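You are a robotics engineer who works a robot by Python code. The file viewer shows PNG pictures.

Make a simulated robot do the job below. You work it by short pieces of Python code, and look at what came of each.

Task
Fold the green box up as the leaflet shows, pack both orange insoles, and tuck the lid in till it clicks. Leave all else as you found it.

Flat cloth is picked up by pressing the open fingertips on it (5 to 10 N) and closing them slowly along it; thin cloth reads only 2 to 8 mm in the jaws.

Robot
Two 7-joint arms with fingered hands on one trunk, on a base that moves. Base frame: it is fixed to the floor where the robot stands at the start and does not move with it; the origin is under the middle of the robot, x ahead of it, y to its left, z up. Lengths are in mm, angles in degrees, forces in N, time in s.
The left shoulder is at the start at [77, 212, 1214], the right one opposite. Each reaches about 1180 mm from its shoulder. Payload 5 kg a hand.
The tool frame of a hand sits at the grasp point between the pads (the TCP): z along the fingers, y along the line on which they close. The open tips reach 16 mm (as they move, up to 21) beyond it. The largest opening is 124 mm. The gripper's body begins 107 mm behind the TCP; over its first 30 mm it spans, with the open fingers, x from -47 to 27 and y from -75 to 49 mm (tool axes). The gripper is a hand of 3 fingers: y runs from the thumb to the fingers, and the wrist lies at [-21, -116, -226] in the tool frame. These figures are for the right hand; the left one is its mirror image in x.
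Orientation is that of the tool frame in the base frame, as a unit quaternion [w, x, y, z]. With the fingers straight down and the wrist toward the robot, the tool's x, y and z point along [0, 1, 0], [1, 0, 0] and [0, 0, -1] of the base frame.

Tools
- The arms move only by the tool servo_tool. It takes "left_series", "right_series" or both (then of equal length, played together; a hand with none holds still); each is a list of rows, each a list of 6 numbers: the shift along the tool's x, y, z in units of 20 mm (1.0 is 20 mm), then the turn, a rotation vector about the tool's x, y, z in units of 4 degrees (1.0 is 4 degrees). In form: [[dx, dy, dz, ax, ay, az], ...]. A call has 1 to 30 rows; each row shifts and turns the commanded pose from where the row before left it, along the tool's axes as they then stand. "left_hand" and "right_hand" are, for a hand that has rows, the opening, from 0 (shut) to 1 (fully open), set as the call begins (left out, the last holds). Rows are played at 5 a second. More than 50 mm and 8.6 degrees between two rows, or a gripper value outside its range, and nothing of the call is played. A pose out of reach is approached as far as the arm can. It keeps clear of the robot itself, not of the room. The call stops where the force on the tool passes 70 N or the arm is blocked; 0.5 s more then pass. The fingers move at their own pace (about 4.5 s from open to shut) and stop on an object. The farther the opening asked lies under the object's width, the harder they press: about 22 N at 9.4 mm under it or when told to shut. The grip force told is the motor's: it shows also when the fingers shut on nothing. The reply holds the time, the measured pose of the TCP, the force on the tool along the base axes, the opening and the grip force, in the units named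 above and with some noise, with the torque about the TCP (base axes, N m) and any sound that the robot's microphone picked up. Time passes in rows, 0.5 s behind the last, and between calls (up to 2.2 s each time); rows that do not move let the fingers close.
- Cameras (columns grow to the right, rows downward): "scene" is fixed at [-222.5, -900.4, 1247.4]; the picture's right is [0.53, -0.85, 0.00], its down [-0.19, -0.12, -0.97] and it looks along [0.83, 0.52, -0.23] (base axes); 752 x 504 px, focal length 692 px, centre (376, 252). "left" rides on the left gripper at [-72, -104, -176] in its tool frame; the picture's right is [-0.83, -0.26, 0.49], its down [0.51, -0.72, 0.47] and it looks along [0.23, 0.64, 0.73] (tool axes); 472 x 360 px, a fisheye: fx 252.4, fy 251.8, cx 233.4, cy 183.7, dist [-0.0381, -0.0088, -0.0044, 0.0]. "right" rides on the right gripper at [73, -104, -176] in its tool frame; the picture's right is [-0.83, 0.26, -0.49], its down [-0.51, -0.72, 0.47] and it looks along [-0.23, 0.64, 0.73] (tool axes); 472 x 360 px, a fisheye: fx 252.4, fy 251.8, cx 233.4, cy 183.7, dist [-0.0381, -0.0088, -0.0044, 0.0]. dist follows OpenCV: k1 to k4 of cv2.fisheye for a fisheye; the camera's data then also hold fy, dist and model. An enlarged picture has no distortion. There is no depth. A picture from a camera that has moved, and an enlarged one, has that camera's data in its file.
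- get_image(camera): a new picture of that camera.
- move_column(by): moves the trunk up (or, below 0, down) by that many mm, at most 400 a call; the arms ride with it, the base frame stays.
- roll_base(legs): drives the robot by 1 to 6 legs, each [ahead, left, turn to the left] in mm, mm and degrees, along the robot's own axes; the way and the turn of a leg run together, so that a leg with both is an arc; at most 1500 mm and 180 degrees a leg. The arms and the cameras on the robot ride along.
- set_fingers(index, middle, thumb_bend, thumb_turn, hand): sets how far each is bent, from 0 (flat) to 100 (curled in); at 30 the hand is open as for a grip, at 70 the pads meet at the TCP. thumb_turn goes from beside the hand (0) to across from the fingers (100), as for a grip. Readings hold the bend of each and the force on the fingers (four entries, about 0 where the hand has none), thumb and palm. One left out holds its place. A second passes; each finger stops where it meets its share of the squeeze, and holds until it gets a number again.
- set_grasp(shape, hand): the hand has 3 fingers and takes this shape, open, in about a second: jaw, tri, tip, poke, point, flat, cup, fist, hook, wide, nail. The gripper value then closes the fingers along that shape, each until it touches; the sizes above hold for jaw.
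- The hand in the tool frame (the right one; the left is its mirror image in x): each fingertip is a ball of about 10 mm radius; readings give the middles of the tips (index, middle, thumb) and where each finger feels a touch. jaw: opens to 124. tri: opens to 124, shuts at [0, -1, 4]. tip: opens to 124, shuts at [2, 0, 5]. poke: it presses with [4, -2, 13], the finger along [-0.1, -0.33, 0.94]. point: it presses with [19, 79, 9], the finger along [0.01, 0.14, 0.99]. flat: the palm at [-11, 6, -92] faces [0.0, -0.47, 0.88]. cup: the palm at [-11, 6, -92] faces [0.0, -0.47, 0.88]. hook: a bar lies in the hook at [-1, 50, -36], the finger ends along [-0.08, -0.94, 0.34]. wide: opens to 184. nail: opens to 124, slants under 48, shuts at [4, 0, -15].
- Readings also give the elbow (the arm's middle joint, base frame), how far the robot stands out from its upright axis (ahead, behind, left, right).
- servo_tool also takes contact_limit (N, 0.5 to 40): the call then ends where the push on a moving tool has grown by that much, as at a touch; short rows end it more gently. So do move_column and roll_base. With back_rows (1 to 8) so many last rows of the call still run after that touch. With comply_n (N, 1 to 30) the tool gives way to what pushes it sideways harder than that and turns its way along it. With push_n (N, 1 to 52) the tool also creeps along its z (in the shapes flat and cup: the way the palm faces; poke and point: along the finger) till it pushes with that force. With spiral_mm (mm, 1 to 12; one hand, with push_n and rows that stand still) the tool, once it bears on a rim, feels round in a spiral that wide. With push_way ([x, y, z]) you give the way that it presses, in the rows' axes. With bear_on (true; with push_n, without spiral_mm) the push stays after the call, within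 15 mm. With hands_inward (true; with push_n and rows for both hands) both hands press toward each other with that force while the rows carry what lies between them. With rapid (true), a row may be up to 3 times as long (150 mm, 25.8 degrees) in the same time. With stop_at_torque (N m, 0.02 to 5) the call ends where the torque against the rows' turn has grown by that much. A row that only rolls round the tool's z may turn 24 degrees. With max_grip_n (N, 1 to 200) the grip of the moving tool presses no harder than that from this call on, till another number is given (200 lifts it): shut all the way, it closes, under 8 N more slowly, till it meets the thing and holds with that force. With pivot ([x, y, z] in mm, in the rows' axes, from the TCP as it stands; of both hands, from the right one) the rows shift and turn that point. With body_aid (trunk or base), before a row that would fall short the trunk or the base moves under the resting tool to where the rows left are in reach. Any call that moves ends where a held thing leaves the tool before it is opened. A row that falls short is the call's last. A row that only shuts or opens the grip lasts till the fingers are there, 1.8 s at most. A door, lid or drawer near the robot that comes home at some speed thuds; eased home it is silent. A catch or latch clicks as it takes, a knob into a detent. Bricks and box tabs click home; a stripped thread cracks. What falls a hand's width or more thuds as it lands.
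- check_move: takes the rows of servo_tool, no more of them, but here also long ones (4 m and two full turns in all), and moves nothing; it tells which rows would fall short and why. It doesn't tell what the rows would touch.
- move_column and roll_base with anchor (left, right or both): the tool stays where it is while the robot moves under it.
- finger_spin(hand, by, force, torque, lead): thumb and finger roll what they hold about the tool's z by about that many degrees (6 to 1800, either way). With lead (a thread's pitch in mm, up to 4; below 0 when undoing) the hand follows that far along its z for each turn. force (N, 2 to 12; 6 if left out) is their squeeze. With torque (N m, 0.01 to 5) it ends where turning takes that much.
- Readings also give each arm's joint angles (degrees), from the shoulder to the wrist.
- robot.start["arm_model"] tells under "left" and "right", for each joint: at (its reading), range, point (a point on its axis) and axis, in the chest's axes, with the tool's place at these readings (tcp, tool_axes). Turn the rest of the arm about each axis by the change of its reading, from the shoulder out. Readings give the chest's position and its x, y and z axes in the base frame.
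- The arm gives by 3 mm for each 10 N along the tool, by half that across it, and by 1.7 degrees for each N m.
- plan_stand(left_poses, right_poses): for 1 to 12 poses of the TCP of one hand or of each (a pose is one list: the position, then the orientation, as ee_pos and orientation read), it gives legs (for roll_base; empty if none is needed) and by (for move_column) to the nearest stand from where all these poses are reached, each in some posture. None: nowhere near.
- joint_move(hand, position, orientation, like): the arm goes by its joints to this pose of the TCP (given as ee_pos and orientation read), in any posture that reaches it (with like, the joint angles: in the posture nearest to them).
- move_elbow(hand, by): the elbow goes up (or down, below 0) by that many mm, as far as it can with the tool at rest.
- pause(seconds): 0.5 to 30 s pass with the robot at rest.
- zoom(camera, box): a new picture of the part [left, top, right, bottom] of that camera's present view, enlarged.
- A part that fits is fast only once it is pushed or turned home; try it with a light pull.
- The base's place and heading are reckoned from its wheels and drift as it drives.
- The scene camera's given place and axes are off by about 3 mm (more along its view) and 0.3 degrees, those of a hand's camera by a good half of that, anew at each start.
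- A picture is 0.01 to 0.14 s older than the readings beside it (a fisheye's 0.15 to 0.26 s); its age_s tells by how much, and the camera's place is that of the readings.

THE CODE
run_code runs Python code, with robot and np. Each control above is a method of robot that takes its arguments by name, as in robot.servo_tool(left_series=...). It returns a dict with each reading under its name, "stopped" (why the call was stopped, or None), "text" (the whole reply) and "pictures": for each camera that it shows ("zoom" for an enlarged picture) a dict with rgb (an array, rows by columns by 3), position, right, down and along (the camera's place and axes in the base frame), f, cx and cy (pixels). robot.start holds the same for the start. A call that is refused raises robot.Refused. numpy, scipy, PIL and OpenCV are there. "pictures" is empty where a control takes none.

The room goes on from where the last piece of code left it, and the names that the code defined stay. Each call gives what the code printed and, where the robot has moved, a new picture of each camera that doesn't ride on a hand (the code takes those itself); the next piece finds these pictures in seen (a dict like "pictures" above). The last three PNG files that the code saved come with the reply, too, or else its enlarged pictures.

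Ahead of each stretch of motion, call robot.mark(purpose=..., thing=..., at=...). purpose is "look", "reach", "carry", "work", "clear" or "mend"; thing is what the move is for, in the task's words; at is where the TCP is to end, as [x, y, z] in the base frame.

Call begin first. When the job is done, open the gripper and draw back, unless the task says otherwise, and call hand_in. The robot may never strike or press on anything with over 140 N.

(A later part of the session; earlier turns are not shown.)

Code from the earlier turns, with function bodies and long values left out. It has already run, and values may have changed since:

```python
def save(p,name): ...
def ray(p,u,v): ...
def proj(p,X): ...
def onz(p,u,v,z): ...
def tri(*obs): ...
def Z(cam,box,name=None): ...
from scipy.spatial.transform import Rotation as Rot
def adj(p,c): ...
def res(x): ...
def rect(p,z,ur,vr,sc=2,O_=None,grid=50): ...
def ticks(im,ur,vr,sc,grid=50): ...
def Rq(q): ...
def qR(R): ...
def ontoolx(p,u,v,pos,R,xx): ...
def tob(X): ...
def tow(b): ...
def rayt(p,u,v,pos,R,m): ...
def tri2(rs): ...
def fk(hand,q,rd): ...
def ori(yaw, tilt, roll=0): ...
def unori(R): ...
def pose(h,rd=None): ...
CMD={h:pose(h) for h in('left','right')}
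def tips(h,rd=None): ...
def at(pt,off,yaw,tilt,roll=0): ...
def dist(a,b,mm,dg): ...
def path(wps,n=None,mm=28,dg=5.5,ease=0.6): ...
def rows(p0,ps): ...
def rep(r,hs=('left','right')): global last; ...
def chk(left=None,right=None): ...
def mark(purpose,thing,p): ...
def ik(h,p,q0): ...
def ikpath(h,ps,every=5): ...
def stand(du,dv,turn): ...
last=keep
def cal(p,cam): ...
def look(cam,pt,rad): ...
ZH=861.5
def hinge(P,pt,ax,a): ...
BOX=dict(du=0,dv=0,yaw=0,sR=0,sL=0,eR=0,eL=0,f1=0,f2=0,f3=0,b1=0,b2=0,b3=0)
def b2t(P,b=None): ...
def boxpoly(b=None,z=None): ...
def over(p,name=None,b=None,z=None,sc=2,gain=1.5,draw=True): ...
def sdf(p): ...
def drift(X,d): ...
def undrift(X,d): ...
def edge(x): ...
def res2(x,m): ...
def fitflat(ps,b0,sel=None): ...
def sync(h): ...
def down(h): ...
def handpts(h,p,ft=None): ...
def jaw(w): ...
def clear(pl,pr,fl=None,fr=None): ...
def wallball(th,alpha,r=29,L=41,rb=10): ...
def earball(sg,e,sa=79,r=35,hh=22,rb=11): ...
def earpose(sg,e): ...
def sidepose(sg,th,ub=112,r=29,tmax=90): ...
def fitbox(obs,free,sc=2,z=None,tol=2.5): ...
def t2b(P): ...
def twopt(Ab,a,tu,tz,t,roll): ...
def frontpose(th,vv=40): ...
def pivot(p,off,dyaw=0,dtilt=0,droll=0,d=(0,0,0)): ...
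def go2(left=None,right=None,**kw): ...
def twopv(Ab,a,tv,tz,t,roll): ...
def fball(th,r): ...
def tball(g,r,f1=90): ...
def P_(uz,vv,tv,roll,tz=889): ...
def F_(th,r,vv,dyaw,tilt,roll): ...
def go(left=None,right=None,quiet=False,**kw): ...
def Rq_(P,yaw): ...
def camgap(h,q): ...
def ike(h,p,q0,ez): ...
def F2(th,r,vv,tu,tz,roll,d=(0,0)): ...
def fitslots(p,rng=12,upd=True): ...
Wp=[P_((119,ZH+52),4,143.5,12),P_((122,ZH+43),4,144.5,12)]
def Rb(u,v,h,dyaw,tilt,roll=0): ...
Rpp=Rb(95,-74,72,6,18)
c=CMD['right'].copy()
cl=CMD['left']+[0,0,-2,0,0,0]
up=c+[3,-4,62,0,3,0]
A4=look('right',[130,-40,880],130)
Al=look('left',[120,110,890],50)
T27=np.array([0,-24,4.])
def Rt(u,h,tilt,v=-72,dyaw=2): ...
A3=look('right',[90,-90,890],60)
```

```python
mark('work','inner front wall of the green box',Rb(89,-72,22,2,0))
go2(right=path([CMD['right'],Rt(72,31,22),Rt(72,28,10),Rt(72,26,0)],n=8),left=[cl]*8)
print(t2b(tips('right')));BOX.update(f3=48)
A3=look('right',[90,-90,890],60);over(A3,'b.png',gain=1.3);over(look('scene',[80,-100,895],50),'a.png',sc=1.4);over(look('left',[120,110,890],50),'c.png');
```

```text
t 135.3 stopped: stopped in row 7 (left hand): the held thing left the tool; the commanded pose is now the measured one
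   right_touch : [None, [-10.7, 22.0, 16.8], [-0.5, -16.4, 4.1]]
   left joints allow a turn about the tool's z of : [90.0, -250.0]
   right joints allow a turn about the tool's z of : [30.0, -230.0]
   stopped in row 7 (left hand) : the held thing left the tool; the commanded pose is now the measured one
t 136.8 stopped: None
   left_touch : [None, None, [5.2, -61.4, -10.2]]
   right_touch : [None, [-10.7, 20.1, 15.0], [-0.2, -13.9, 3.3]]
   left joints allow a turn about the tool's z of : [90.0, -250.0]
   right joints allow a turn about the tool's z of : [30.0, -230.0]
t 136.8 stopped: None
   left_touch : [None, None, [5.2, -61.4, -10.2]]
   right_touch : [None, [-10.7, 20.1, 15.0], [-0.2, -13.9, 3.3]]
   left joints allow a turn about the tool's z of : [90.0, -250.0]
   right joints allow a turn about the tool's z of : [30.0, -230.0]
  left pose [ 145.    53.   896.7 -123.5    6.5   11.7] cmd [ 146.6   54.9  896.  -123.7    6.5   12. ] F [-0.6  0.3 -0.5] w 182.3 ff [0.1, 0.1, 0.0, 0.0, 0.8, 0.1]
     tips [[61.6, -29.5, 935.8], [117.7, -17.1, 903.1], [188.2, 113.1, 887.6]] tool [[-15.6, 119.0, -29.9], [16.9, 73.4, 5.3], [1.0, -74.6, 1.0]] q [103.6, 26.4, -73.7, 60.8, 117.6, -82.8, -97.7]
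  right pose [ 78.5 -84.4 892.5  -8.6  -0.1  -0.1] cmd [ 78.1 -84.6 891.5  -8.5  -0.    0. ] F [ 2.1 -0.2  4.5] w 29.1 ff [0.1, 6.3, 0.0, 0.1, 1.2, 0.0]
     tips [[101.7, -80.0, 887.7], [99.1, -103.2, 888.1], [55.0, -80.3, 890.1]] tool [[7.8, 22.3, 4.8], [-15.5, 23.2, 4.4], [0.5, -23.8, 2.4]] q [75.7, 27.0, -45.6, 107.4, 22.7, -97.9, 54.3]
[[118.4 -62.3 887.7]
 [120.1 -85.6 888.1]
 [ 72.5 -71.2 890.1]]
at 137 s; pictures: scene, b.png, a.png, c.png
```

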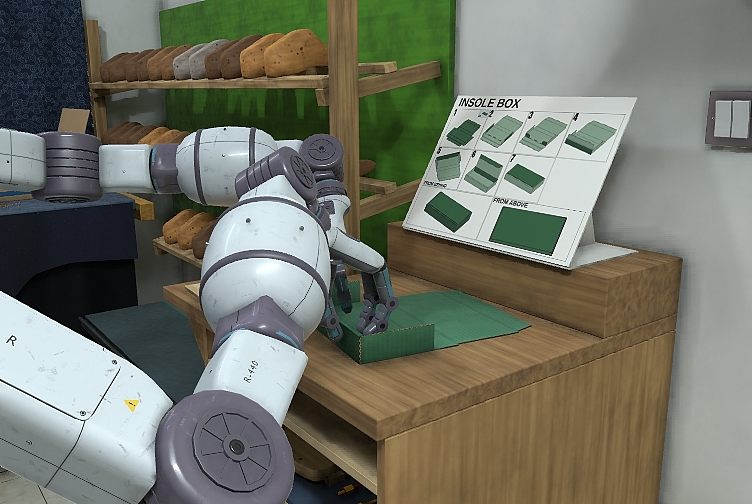

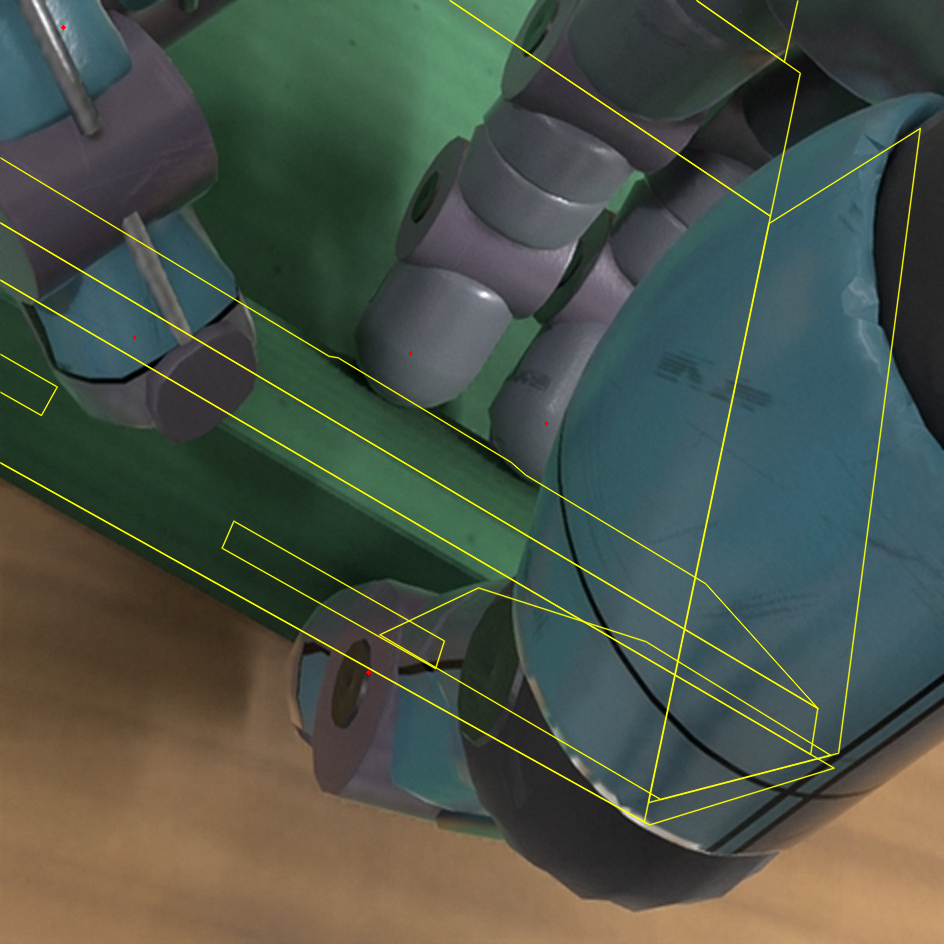

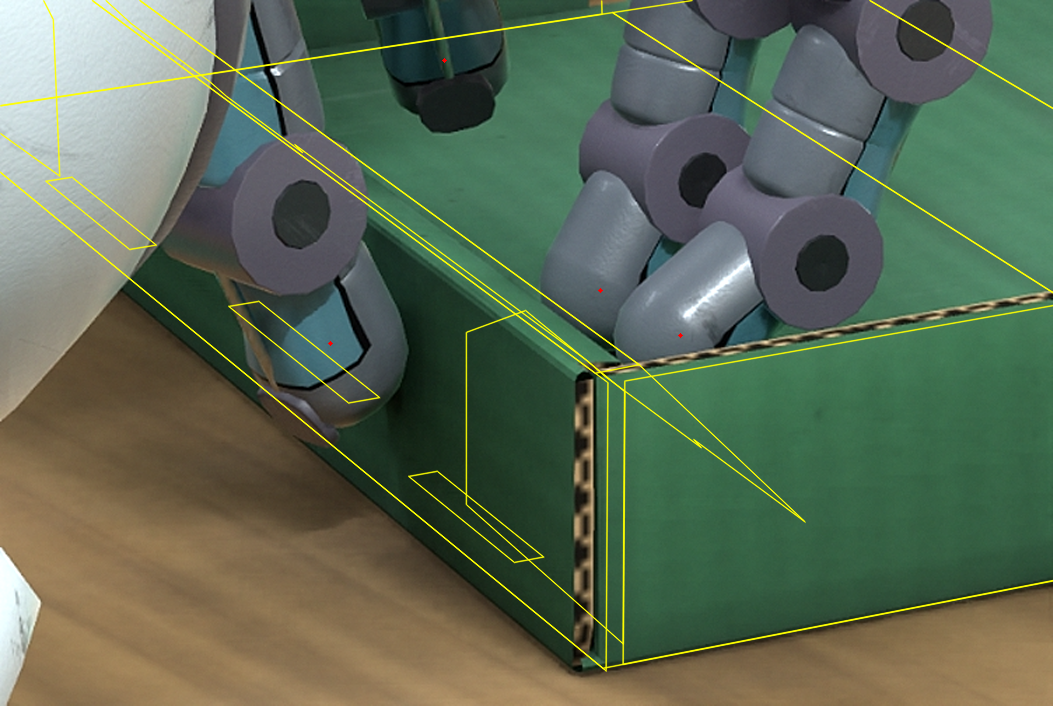

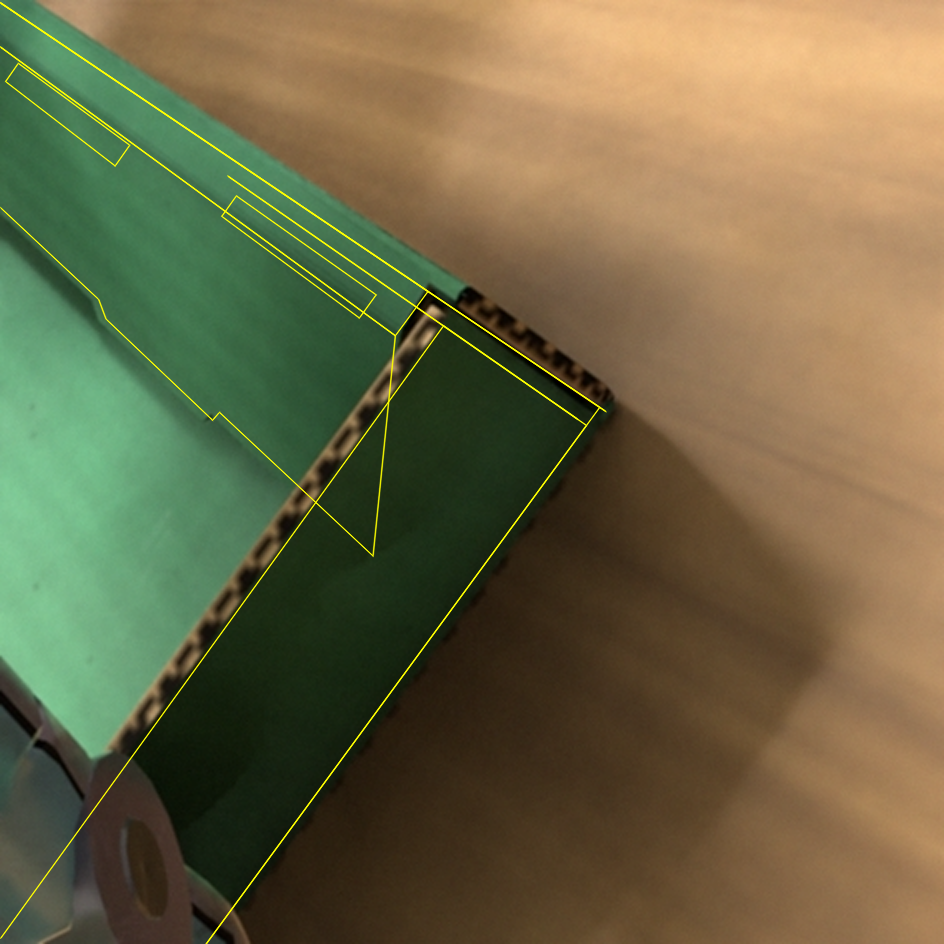

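```python
def bdir(d): return np.r_[Rot.from_euler('z',BOX['yaw'],degrees=True).apply(np.array(d,float)),0,0,0]
c=CMD['right'].copy();p1=c+bdir([-7.5,0,-3])+[0,0,0,-1.5,0,0]
r=go(right=list(path([c,p1],n=3,ease=0))+[p1]*5,rh=0.0);print(r['text'])
print(t2b(tips('right')));BOX.update(f3=90,du=-6.8)
over(look('scene',[80,-100,895],50),'a.png',sc=1.4);over(look('left',[120,110,890],50),'c.png');
```

```text
t 138.8 stopped: None
   left_mean force : [0.2, -0.21, -0.15]
   right_mean force : [1.64, -0.84, 5.82]
   right_touch : [[9.0, 15.9, 8.5], [-12.0, 21.4, 15.3], [-0.6, -12.0, 3.3]]
   right joints allow a turn about the tool's z of : [30.0, -230.0]
  left pose [ 144.9   52.7  896.9 -123.6    6.4   11.7] cmd [ 146.6   54.9  896.  -123.7    6.5   12. ] F [0.5 0.1 0. ] w 182.2 ff [0.0, 0.0, 0.0, 0.0, 0.1, 0.0]
     tips [[61.3, -29.7, 935.8], [117.5, -17.4, 903.2], [188.2, 112.8, 888.0]] tool [[-15.6, 119.0, -29.9], [16.9, 73.4, 5.3], [1.0, -74.6, 1.0]] q [103.7, 26.4, -73.8, 60.9, 117.6, -82.8, -97.7]
  right pose [ 71.9 -83.4 889.4 -10.3  -0.3   0. ] cmd [ 70.7 -83.2 888.5 -10.   -0.    0. ] F [ 2.2 -0.1  5.5] w 28.7 ff [2.9, 3.2, 0.1, 0.0, 1.8, 0.0]
     tips [[95.1, -79.8, 885.8], [92.3, -103.7, 884.8], [51.6, -80.8, 887.0]] tool [[7.7, 22.2, 3.5], [-16.3, 23.7, 4.5], [-1.0, -20.5, 2.5]] q [74.9, 26.8, -45.7, 108.4, 21.6, -99.2, 55.9]
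time: 138.8
left_ee_pos: [703.4, -235.1, 896.9]
left_orientation: [0.096, 0.881, -0.46, 0.065]
left_ft_force: [0.5, -0.1, 0.0]
left_mean force: [0.2, -0.21, -0.15]
left_wrist_torque: [0.0, 0.01, 0.0]
left_gripper_width: 182.2
left_grasp_force: 0.0
left_shape: fingers
left_bend: [0.0, 29.0, 15.0, 100.0]
left_finger forces: [0.0, 0.0, 0.0, 0.0, 0.1, 0.0]
left_fingertips: [[-15.6, 119.0, -29.9], [16.9, 73.4, 5.3], [1.0, -74.6, 1.0]]
left_joint angles: [103.7, 26.4, -73.8, 60.9, 117.6, -82.8, -97.7]
left_elbow: [516.7, 200.6, 1108.8]
right_ee_pos: [586.7, -336.3, 889.4]
right_orientation: [-0.002, 0.871, 0.491, -0.001]
right_ft_force: [2.0, -0.9, 5.5]
right_mean force: [1.64, -0.84, 5.82]
right_wrist_torque: [-0.05, -0.09, 0.03]
right_gripper_width: 28.7
right_grasp_force: 5.4
right_shape: jaw
right_bend: [62.0, 61.0, 61.0, 100.0]
right_finger forces: [2.9, 3.2, 0.1, 0.0, 1.8, 0.0]
right_fingertips: [[7.7, 22.2, 3.5], [-16.3, 23.7, 4.5], [-1.0, -20.5, 2.5]]
right_touch: [[9.0, 15.9, 8.5], [-12.0, 21.4, 15.3], [-0.6, -12.0, 3.3]]
right_joint angles: [74.9, 26.8, -45.7, 108.4, 21.6, -99.2, 55.9]
right_elbow: [134.9, -504.2, 930.8]
right joints allow a turn about the tool's z of: [30.0, -230.0]
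trunk travel left (down, up): [-411.0, 153.0]
robot x, y, heading: [-97.7, 20.0, -21.4]
stands out: [959.0, 267.0, 484.0, 495.0]
chest position: [-44.8, -1.6, 1225.1]
chest axes: [[0.8142, -0.3205, -0.484], [0.3662, 0.9305, 0.0], [0.4504, -0.1772, 0.875]]
[[111.9 -63.4 885.8]
 [113.5 -87.4 884.8]
 [ 69.2 -72.2 887. ]]
at 139 s; pictures: scene, a.png, c.png
```

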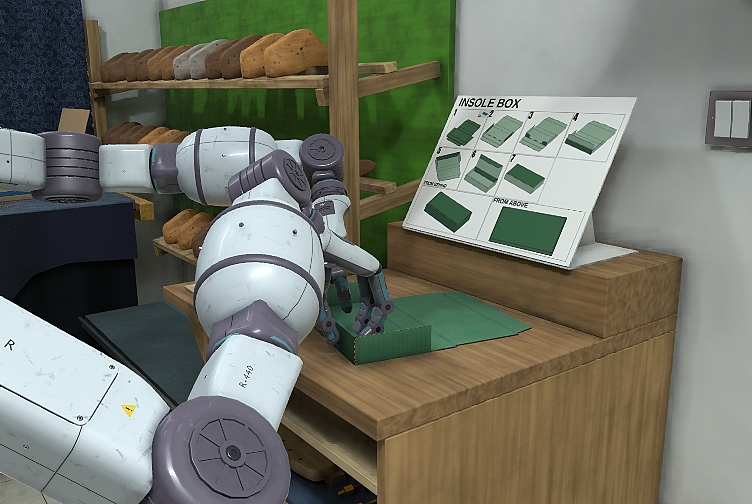

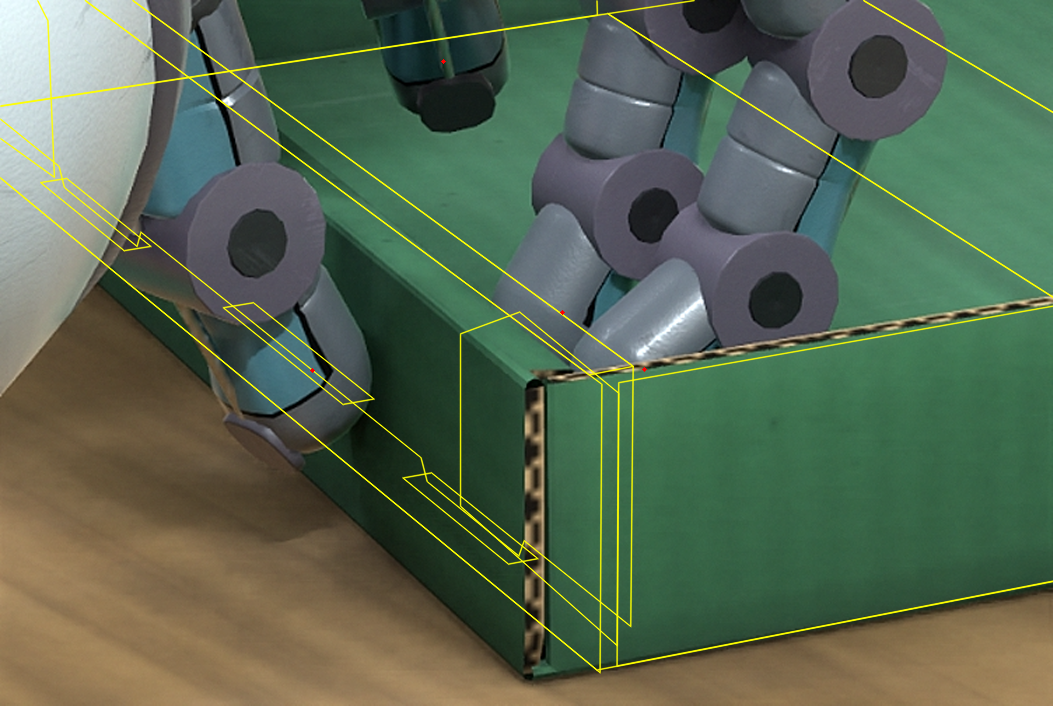

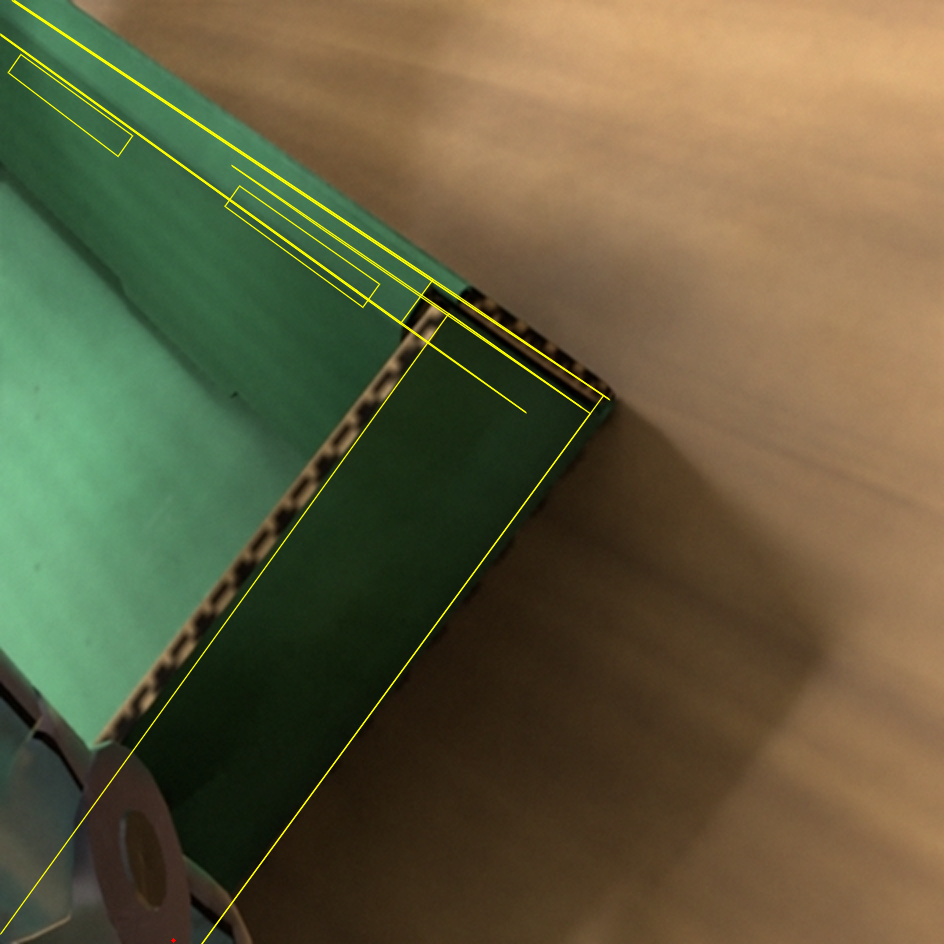

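```python
r=robot.pause(seconds=1.5);rep(r,('right',));print(last['right_grasp_force'],last['right_bend'])
over(look('scene',[80,-100,895],50),'a.png',sc=1.4,draw=False);over(look('left',[120,110,890],50),'c.png',draw=False,sc=1.4);
```

```text
t 140.3 stopped: None
   left_mean force : [0.25, 0.2, 0.02]
   right_mean force : [2.01, -1.01, 5.75]
   right_touch : [[9.0, 15.4, 8.9], [-11.3, 20.9, 14.8], [0.1, -12.4, 3.1]]
  right pose [ 71.9 -83.4 889.4 -10.   -0.2  -0. ] cmd [ 70.7 -83.2 888.5 -10.   -0.    0. ] F [ 1.8 -0.9  5.2] w 29.0 ff [2.9, 3.2, 0.0, 0.0, 2.0, 0.0]
     tips [[95.1, -79.7, 885.8], [92.4, -103.6, 884.8], [51.6, -80.9, 887.0]] tool [[7.7, 22.2, 3.5], [-16.3, 23.7, 4.5], [-1.0, -20.5, 2.5]] q [74.9, 26.8, -45.7, 108.4, 21.6, -99.1, 55.9]
4.6 [63.0, 61.0, 61.0, 100.0]
at 140 s; pictures: scene, a.png, c.png
```

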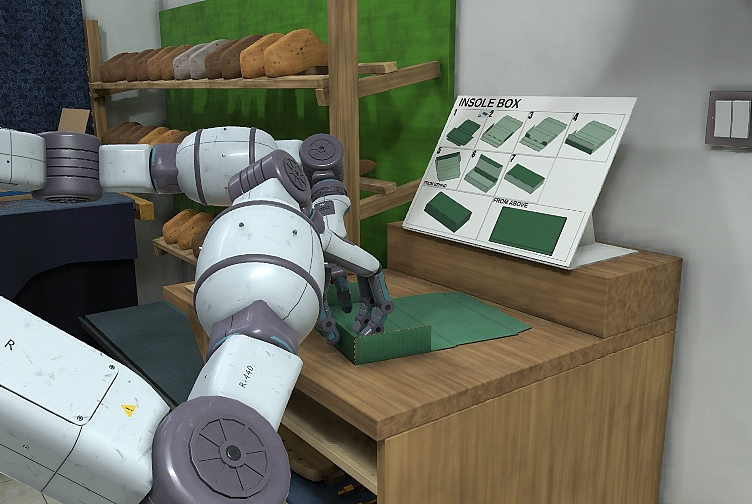

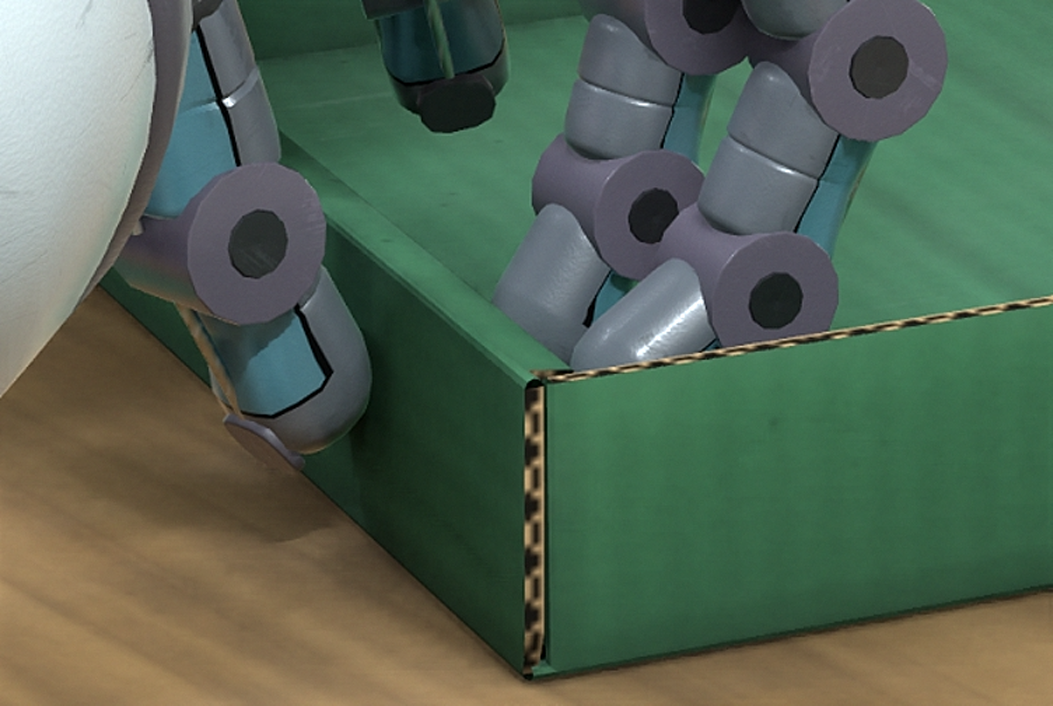

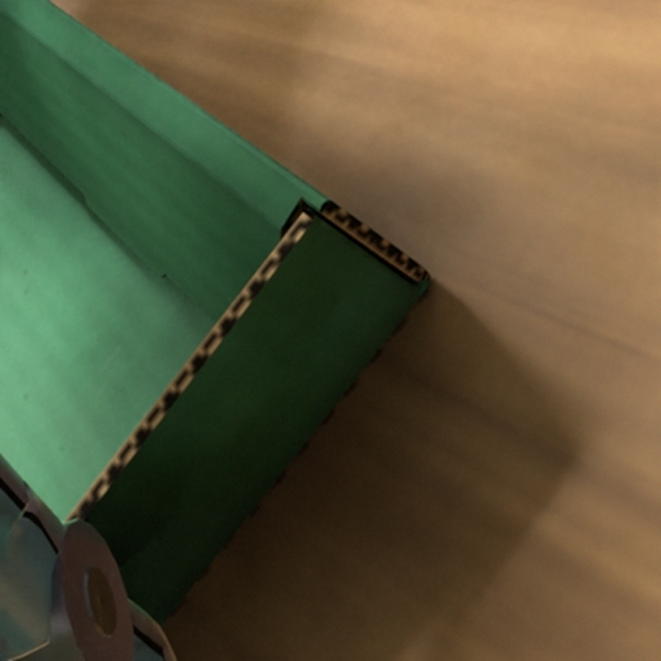

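```python
r=robot.set_fingers(hand='right',index=72,middle=72,thumb_bend=72);rep(r,('right',));print(last['right_grasp_force'],last['right_bend'])
over(look('scene',[80,-100,895],50),'a.png',sc=1.4,draw=False);over(look('left',[120,110,890],50),'c.png',draw=False,sc=1.4);
```

```text
t 141.2 stopped: None
   left_mean force : [0.06, -0.2, 0.08]
   right_mean force : [0.67, -0.63, 5.64]
   right_touch : [[9.8, 13.5, 8.7], [-16.1, 15.9, 13.7], [-0.5, -11.2, 5.0]]
  right pose [ 70.2 -83.9 887.  -10.3  -0.3   0. ] cmd [ 70.7 -83.2 888.5 -10.   -0.    0. ] F [ 0.9 -0.1  5.4] w 26.1 ff [3.4, 3.7, 0.1, 0.0, 6.7, 0.0]
     tips [[92.2, -78.6, 881.8], [88.5, -103.9, 880.9], [50.7, -81.0, 882.2]] tool [[9.1, 20.7, 5.1], [-16.4, 21.6, 6.0], [-0.6, -19.7, 4.9]] q [75.0, 26.7, -45.7, 108.3, 21.8, -99.3, 55.9]
6.3 [63.0, 62.0, 67.0, 100.0]
at 141 s; pictures: scene, a.png, c.png
```

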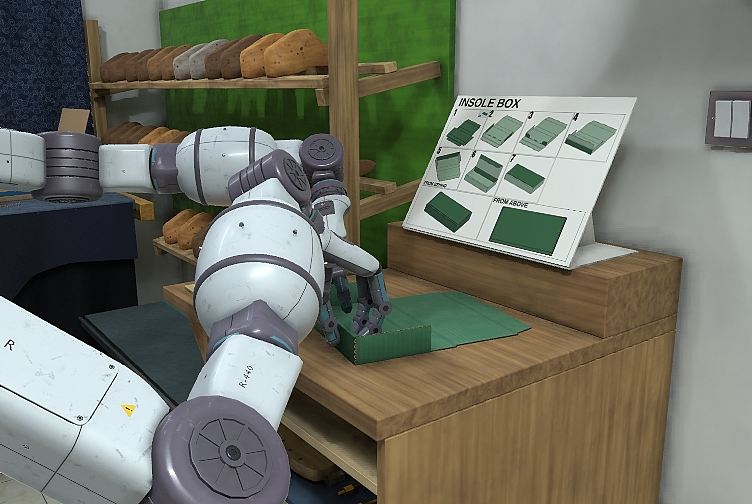

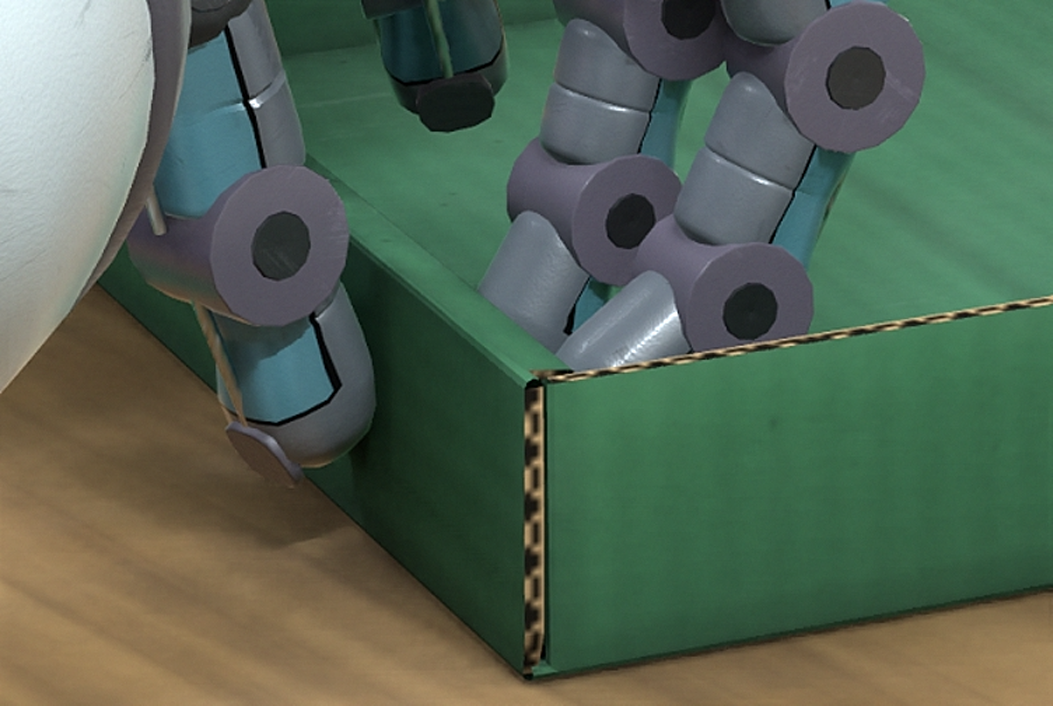

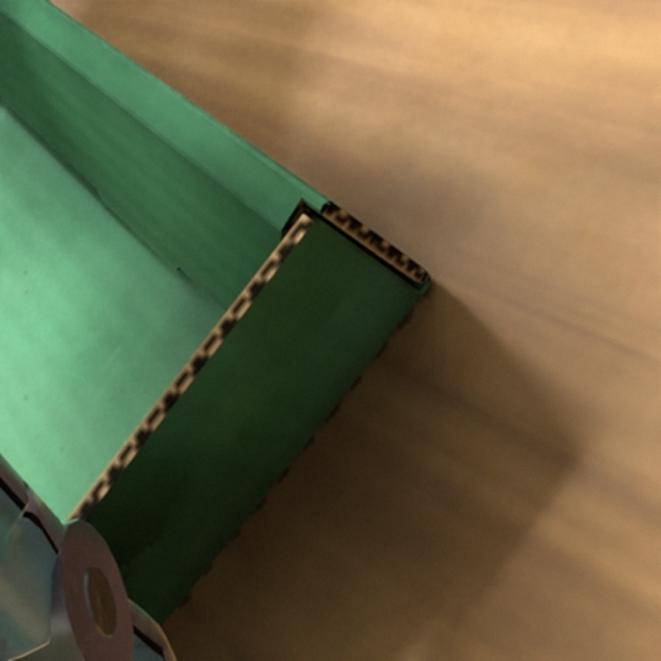

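```python
BOX.update(du=-10,yaw=-12,dv=-26)
c=CMD['left'].copy();Lh=Rb(90,82,72,-32,0)
pl=path([c,c+[0,6,30,3,0,0],Rb(115,85,76,-75,3,6),Lh],n=20)
print([clear(p,pose('right'),fl=jaw(max(25,124-5*i)))[0] for i,p in enumerate(pl)],clear(pl[3],pose('right')),clear(pl[6],pose('right')))
mark('reach','inner front wall of the green box',Lh)
r=go2(left=pl,lh=25/124);print(last['right_grasp_force'],last['right_bend'])
over(look('scene',[80,-100,895],50),'a.png',sc=1.4,draw=False);over(look('left',[90,0,890],100),'c.png');
```

```text
[43, 47, 49, 50, 51, 51, 53, 55, 57, 61, 66, 71, 76, 78, 72, 63, 56, 49, 44, 40] (26, 4, 0) (12, 4, 8)
t 145.6 stopped: None
   right_touch : [[9.6, 13.0, 9.5], [-15.5, 15.8, 13.2], [0.7, -11.4, 4.8]]
   left joints allow a turn about the tool's z of : [170.0, -160.0]
t 145.6 stopped: None
   right_touch : [[9.6, 13.0, 9.5], [-15.5, 15.8, 13.2], [0.7, -11.4, 4.8]]
   left joints allow a turn about the tool's z of : [170.0, -160.0]
  left pose [ 97.8  64.6 933.6 -43.6   0.1  -0. ] cmd [ 98.4  66.7 933.5 -44.    0.   -0. ] F [-0.7  0.1  0.2] w 25.1 ff [0.0, 0.0, 0.0, 0.0, 0.0, 0.1]
     tips [[108.3, 44.0, 929.1], [123.7, 60.2, 928.5], [81.1, 81.1, 929.8]] tool [[-7.7, 21.8, 4.5], [14.6, 21.8, 5.1], [0.4, -23.5, 3.8]] q [112.3, 42.9, -87.7, 99.4, 74.8, -52.7, 16.8]
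  right pose [ 69.9 -83.8 886.8 -10.3  -0.3   0. ] cmd [ 70.7 -83.2 888.5 -10.   -0.    0. ] F [ 0.5 -0.2  3.9] w 25.6 ff [3.3, 3.0, 0.0, 0.1, 6.3, 0.0]
     tips [[91.4, -77.5, 881.5], [86.6, -103.0, 881.0], [51.1, -80.2, 881.6]] tool [[10.0, 20.0, 5.2], [-15.9, 19.8, 5.7], [0.2, -19.2, 5.3]] q [75.0, 26.7, -45.7, 108.3, 21.8, -99.3, 55.9]
6.0 [63.0, 63.0, 67.0, 100.0]
at 146 s; pictures: scene, a.png, c.png
```

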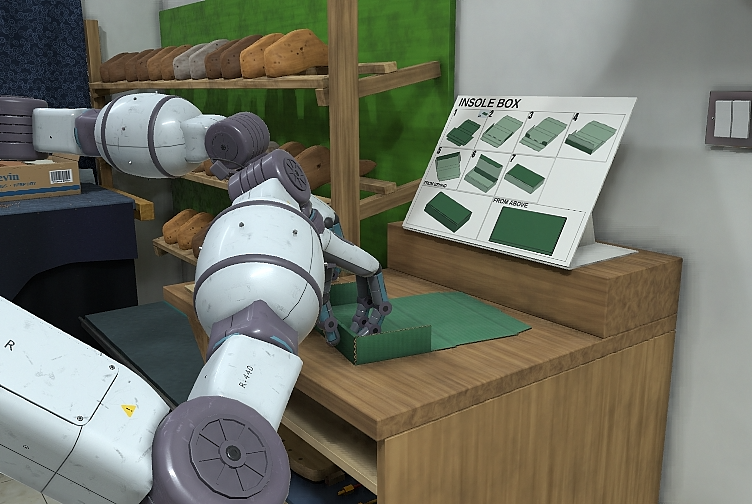

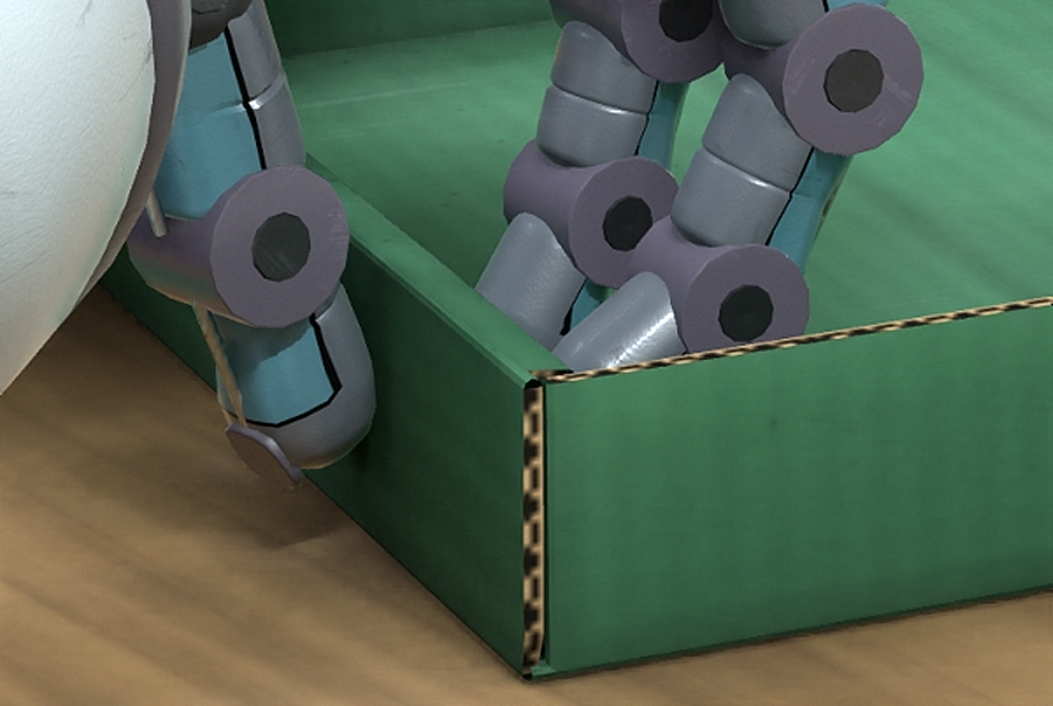

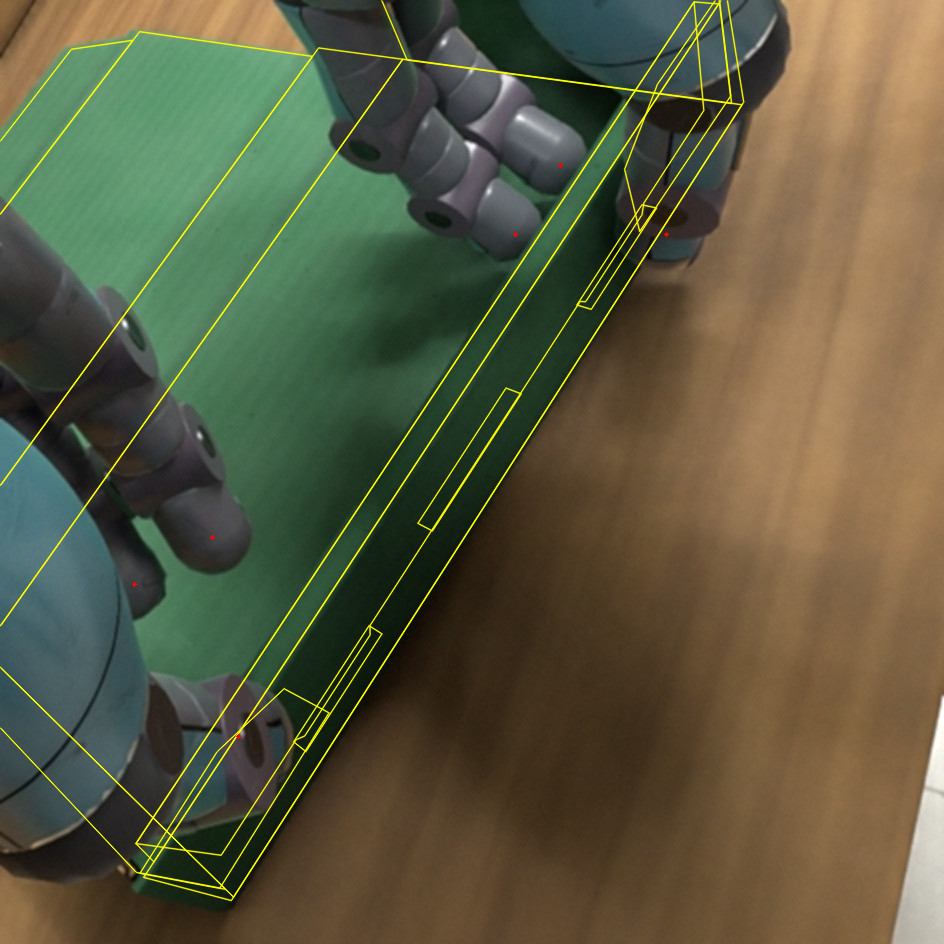

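```python
mark('work','inner front wall of the green box',CMD['right'])
r=robot.set_fingers(hand='right',index=84,middle=84,thumb_bend=78);rep(r,('right',));print(last['right_grasp_force'],last['right_bend'])
over(look('scene',[80,-100,895],50),'a.png',sc=1.4,draw=False);
```

```text
t 146.5 stopped: None
   left_mean force : [0.0, -0.19, 0.02]
   right_mean force : [-1.46, 0.15, 4.17]
   right_touch : [[8.8, 11.8, 8.2], [-14.4, 12.6, 11.4], [0.6, -9.3, 3.5]]
  right pose [ 69.1 -83.1 887.9 -10.   -0.2  -0.1] cmd [ 70.7 -83.2 888.5 -10.   -0.    0. ] F [-1.9 -1.3  5.1] w 20.7 ff [8.2, 8.0, 0.1, 0.0, 19.8, 0.1]
     tips [[88.0, -76.5, 882.5], [83.8, -101.6, 882.7], [53.3, -79.8, 883.5]] tool [[9.8, 17.4, 5.3], [-15.6, 17.7, 5.2], [0.5, -16.2, 4.5]] q [74.9, 26.7, -45.7, 108.4, 21.7, -99.3, 55.9]
17.7 [64.0, 65.0, 67.0, 100.0]
at 147 s; pictures: scene, a.png
```

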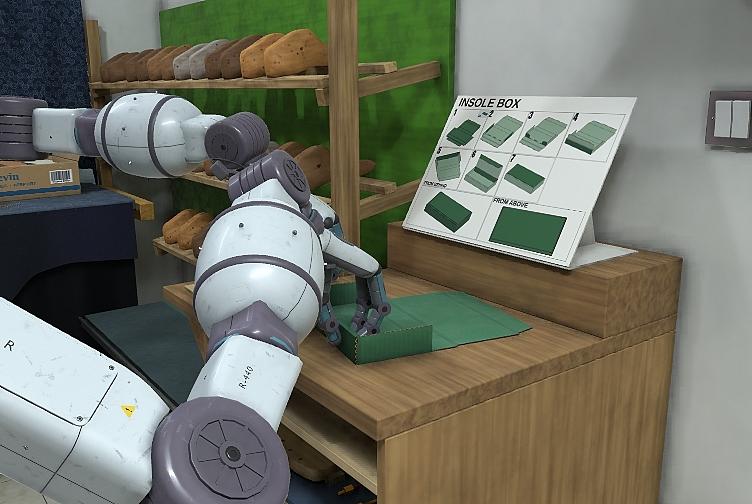

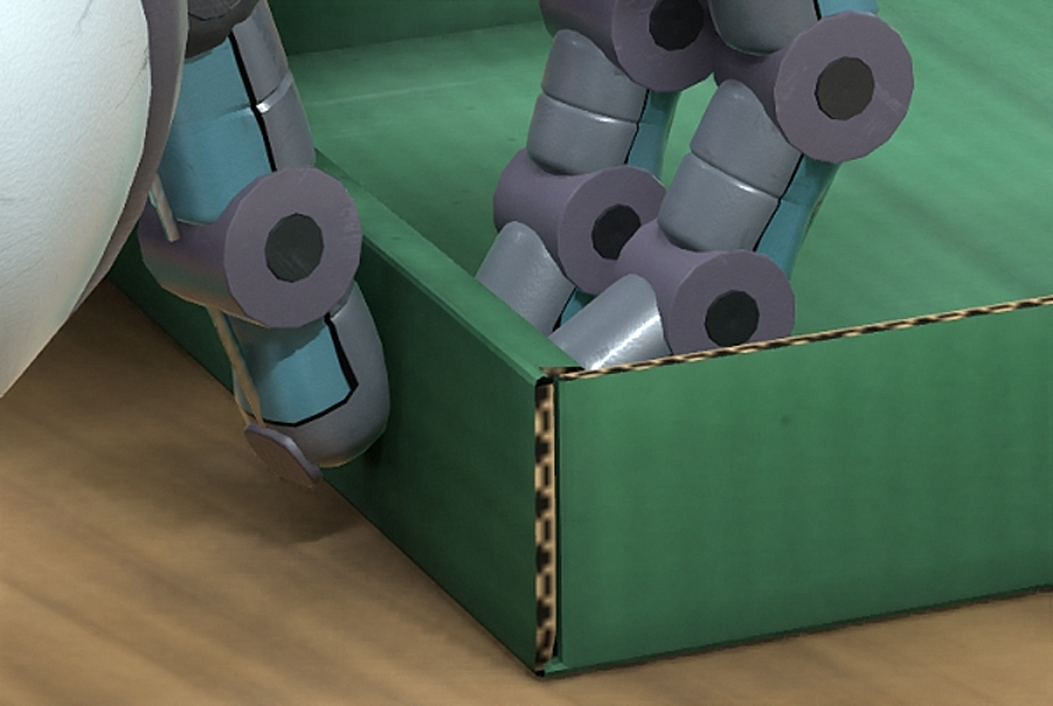

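```python
c=CMD['right'].copy();p1=pivot(c,[0,-12,4],0,10,0)
r=go(right=list(path([c,p1],n=5))+[p1]*3);print(last['right_grasp_force'],last['right_bend'])
over(look('scene',[80,-100,895],50),'a.png',sc=1.4,draw=False);over(look('left',[80,-80,890],50),'c.png',draw=False);
```

```text
t 148.2 stopped: None
   left_mean force : [0.01, 0.12, 0.24]
   right_mean force : [-4.66, 0.25, -0.05]
   right_touch : [[9.5, 10.2, 5.7], [-15.0, 10.6, 5.1], [0.2, -7.5, 5.3]]
   right joints allow a turn about the tool's z of : [30.0, -240.0]
  left pose [ 97.7  64.3 933.9 -43.8   0.2   0.2] cmd [ 98.4  66.7 933.5 -44.    0.   -0. ] F [-0.6  0.3 -0.1] w 25.1 ff [0.1, 0.0, 0.0, 0.0, 0.1, 0.0]
     tips [[108.2, 43.6, 929.4], [123.6, 59.7, 928.9], [81.1, 80.8, 930.0]] tool [[-7.7, 21.8, 4.5], [14.6, 21.8, 5.1], [0.4, -23.5, 3.8]] q [112.3, 42.9, -87.7, 99.4, 74.8, -52.7, 16.7]
  right pose [ 68.4 -82.8 886.9 -10.1   9.5  -0.2] cmd [ 69.9 -83.1 890.5 -10.   10.    0. ] F [-4.4 -2.1  0.4] w 19.0 ff [6.6, 5.5, 0.0, 0.1, 17.9, 0.0]
     tips [[87.1, -76.4, 885.8], [82.7, -101.8, 886.4], [54.3, -80.0, 880.4]] tool [[9.6, 16.9, 3.9], [-16.2, 17.1, 3.4], [0.3, -15.2, 4.0]] q [72.5, 28.8, -48.3, 113.4, 12.4, -94.9, 58.6]
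15.5 [65.0, 66.0, 68.0, 100.0]
at 148 s; pictures: scene, a.png, c.png
```

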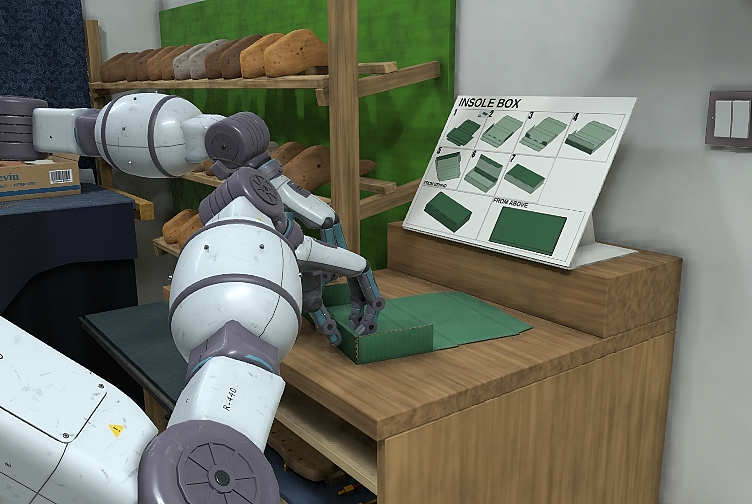

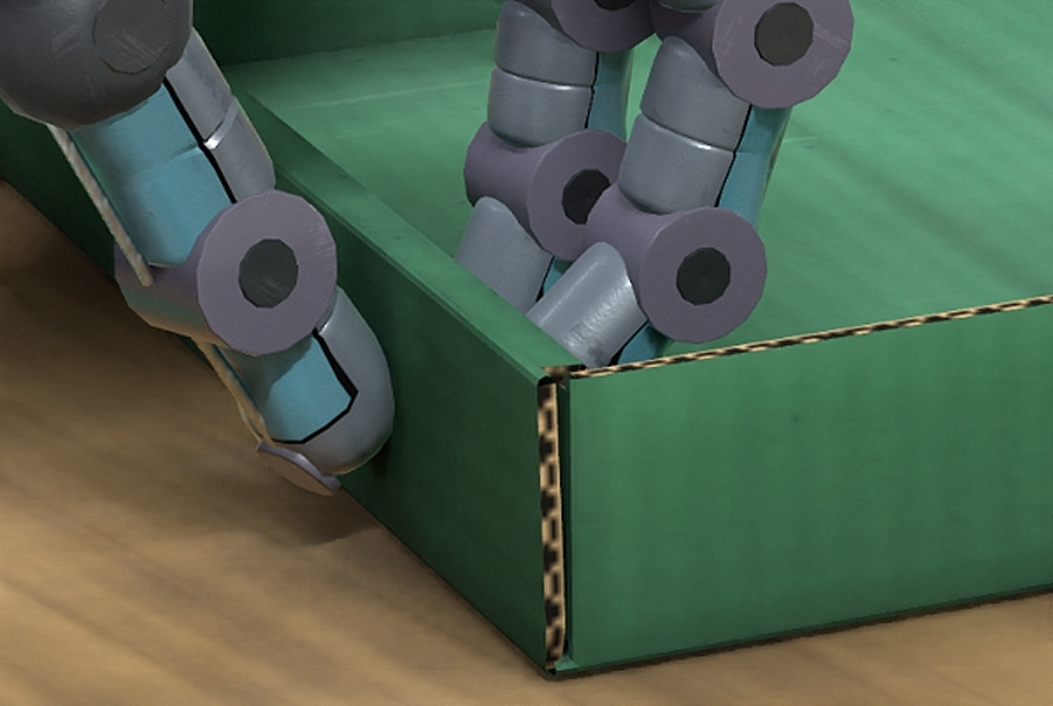

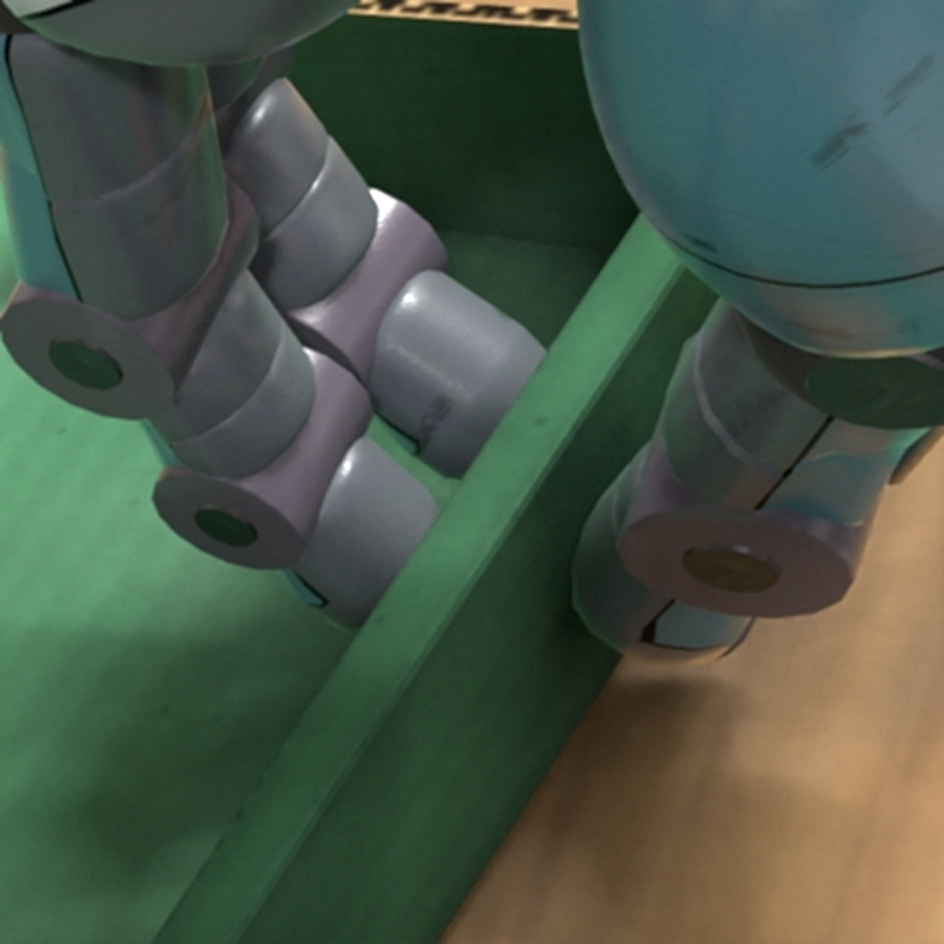

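```python
r=robot.set_fingers(hand='right',index=96,middle=96,thumb_bend=84);rep(r,('right',));print(last['right_grasp_force'],last['right_bend'])
over(look('scene',[80,-100,895],50),'a.png',sc=1.4,draw=False);Al=look('left',[90,20,890],120);over(Al,'c.png');
```

```text
t 149.1 stopped: None
   left_mean force : [-0.28, 0.28, 0.04]
   right_mean force : [-4.8, -0.03, -0.34]
   right_touch : [[10.7, 9.2, 5.8], [-15.1, 8.8, 6.9], [0.1, -7.4, 5.2]]
  right pose [ 68.4 -82.6 887.  -10.1   9.6  -0.1] cmd [ 69.9 -83.1 890.5 -10.   10.    0. ] F [-4.7 -1.9  0.2] w 18.8 ff [9.8, 7.5, 0.0, 0.1, 22.2, 0.0]
     tips [[88.0, -75.9, 886.0], [82.3, -99.7, 885.8], [54.1, -79.4, 880.8]] tool [[10.1, 17.7, 4.0], [-14.4, 16.2, 4.0], [0.7, -15.5, 3.7]] q [72.5, 28.8, -48.3, 113.4, 12.3, -94.9, 58.6]
20.0 [66.0, 67.0, 67.0, 100.0]
at 149 s; pictures: scene, a.png, c.png
```

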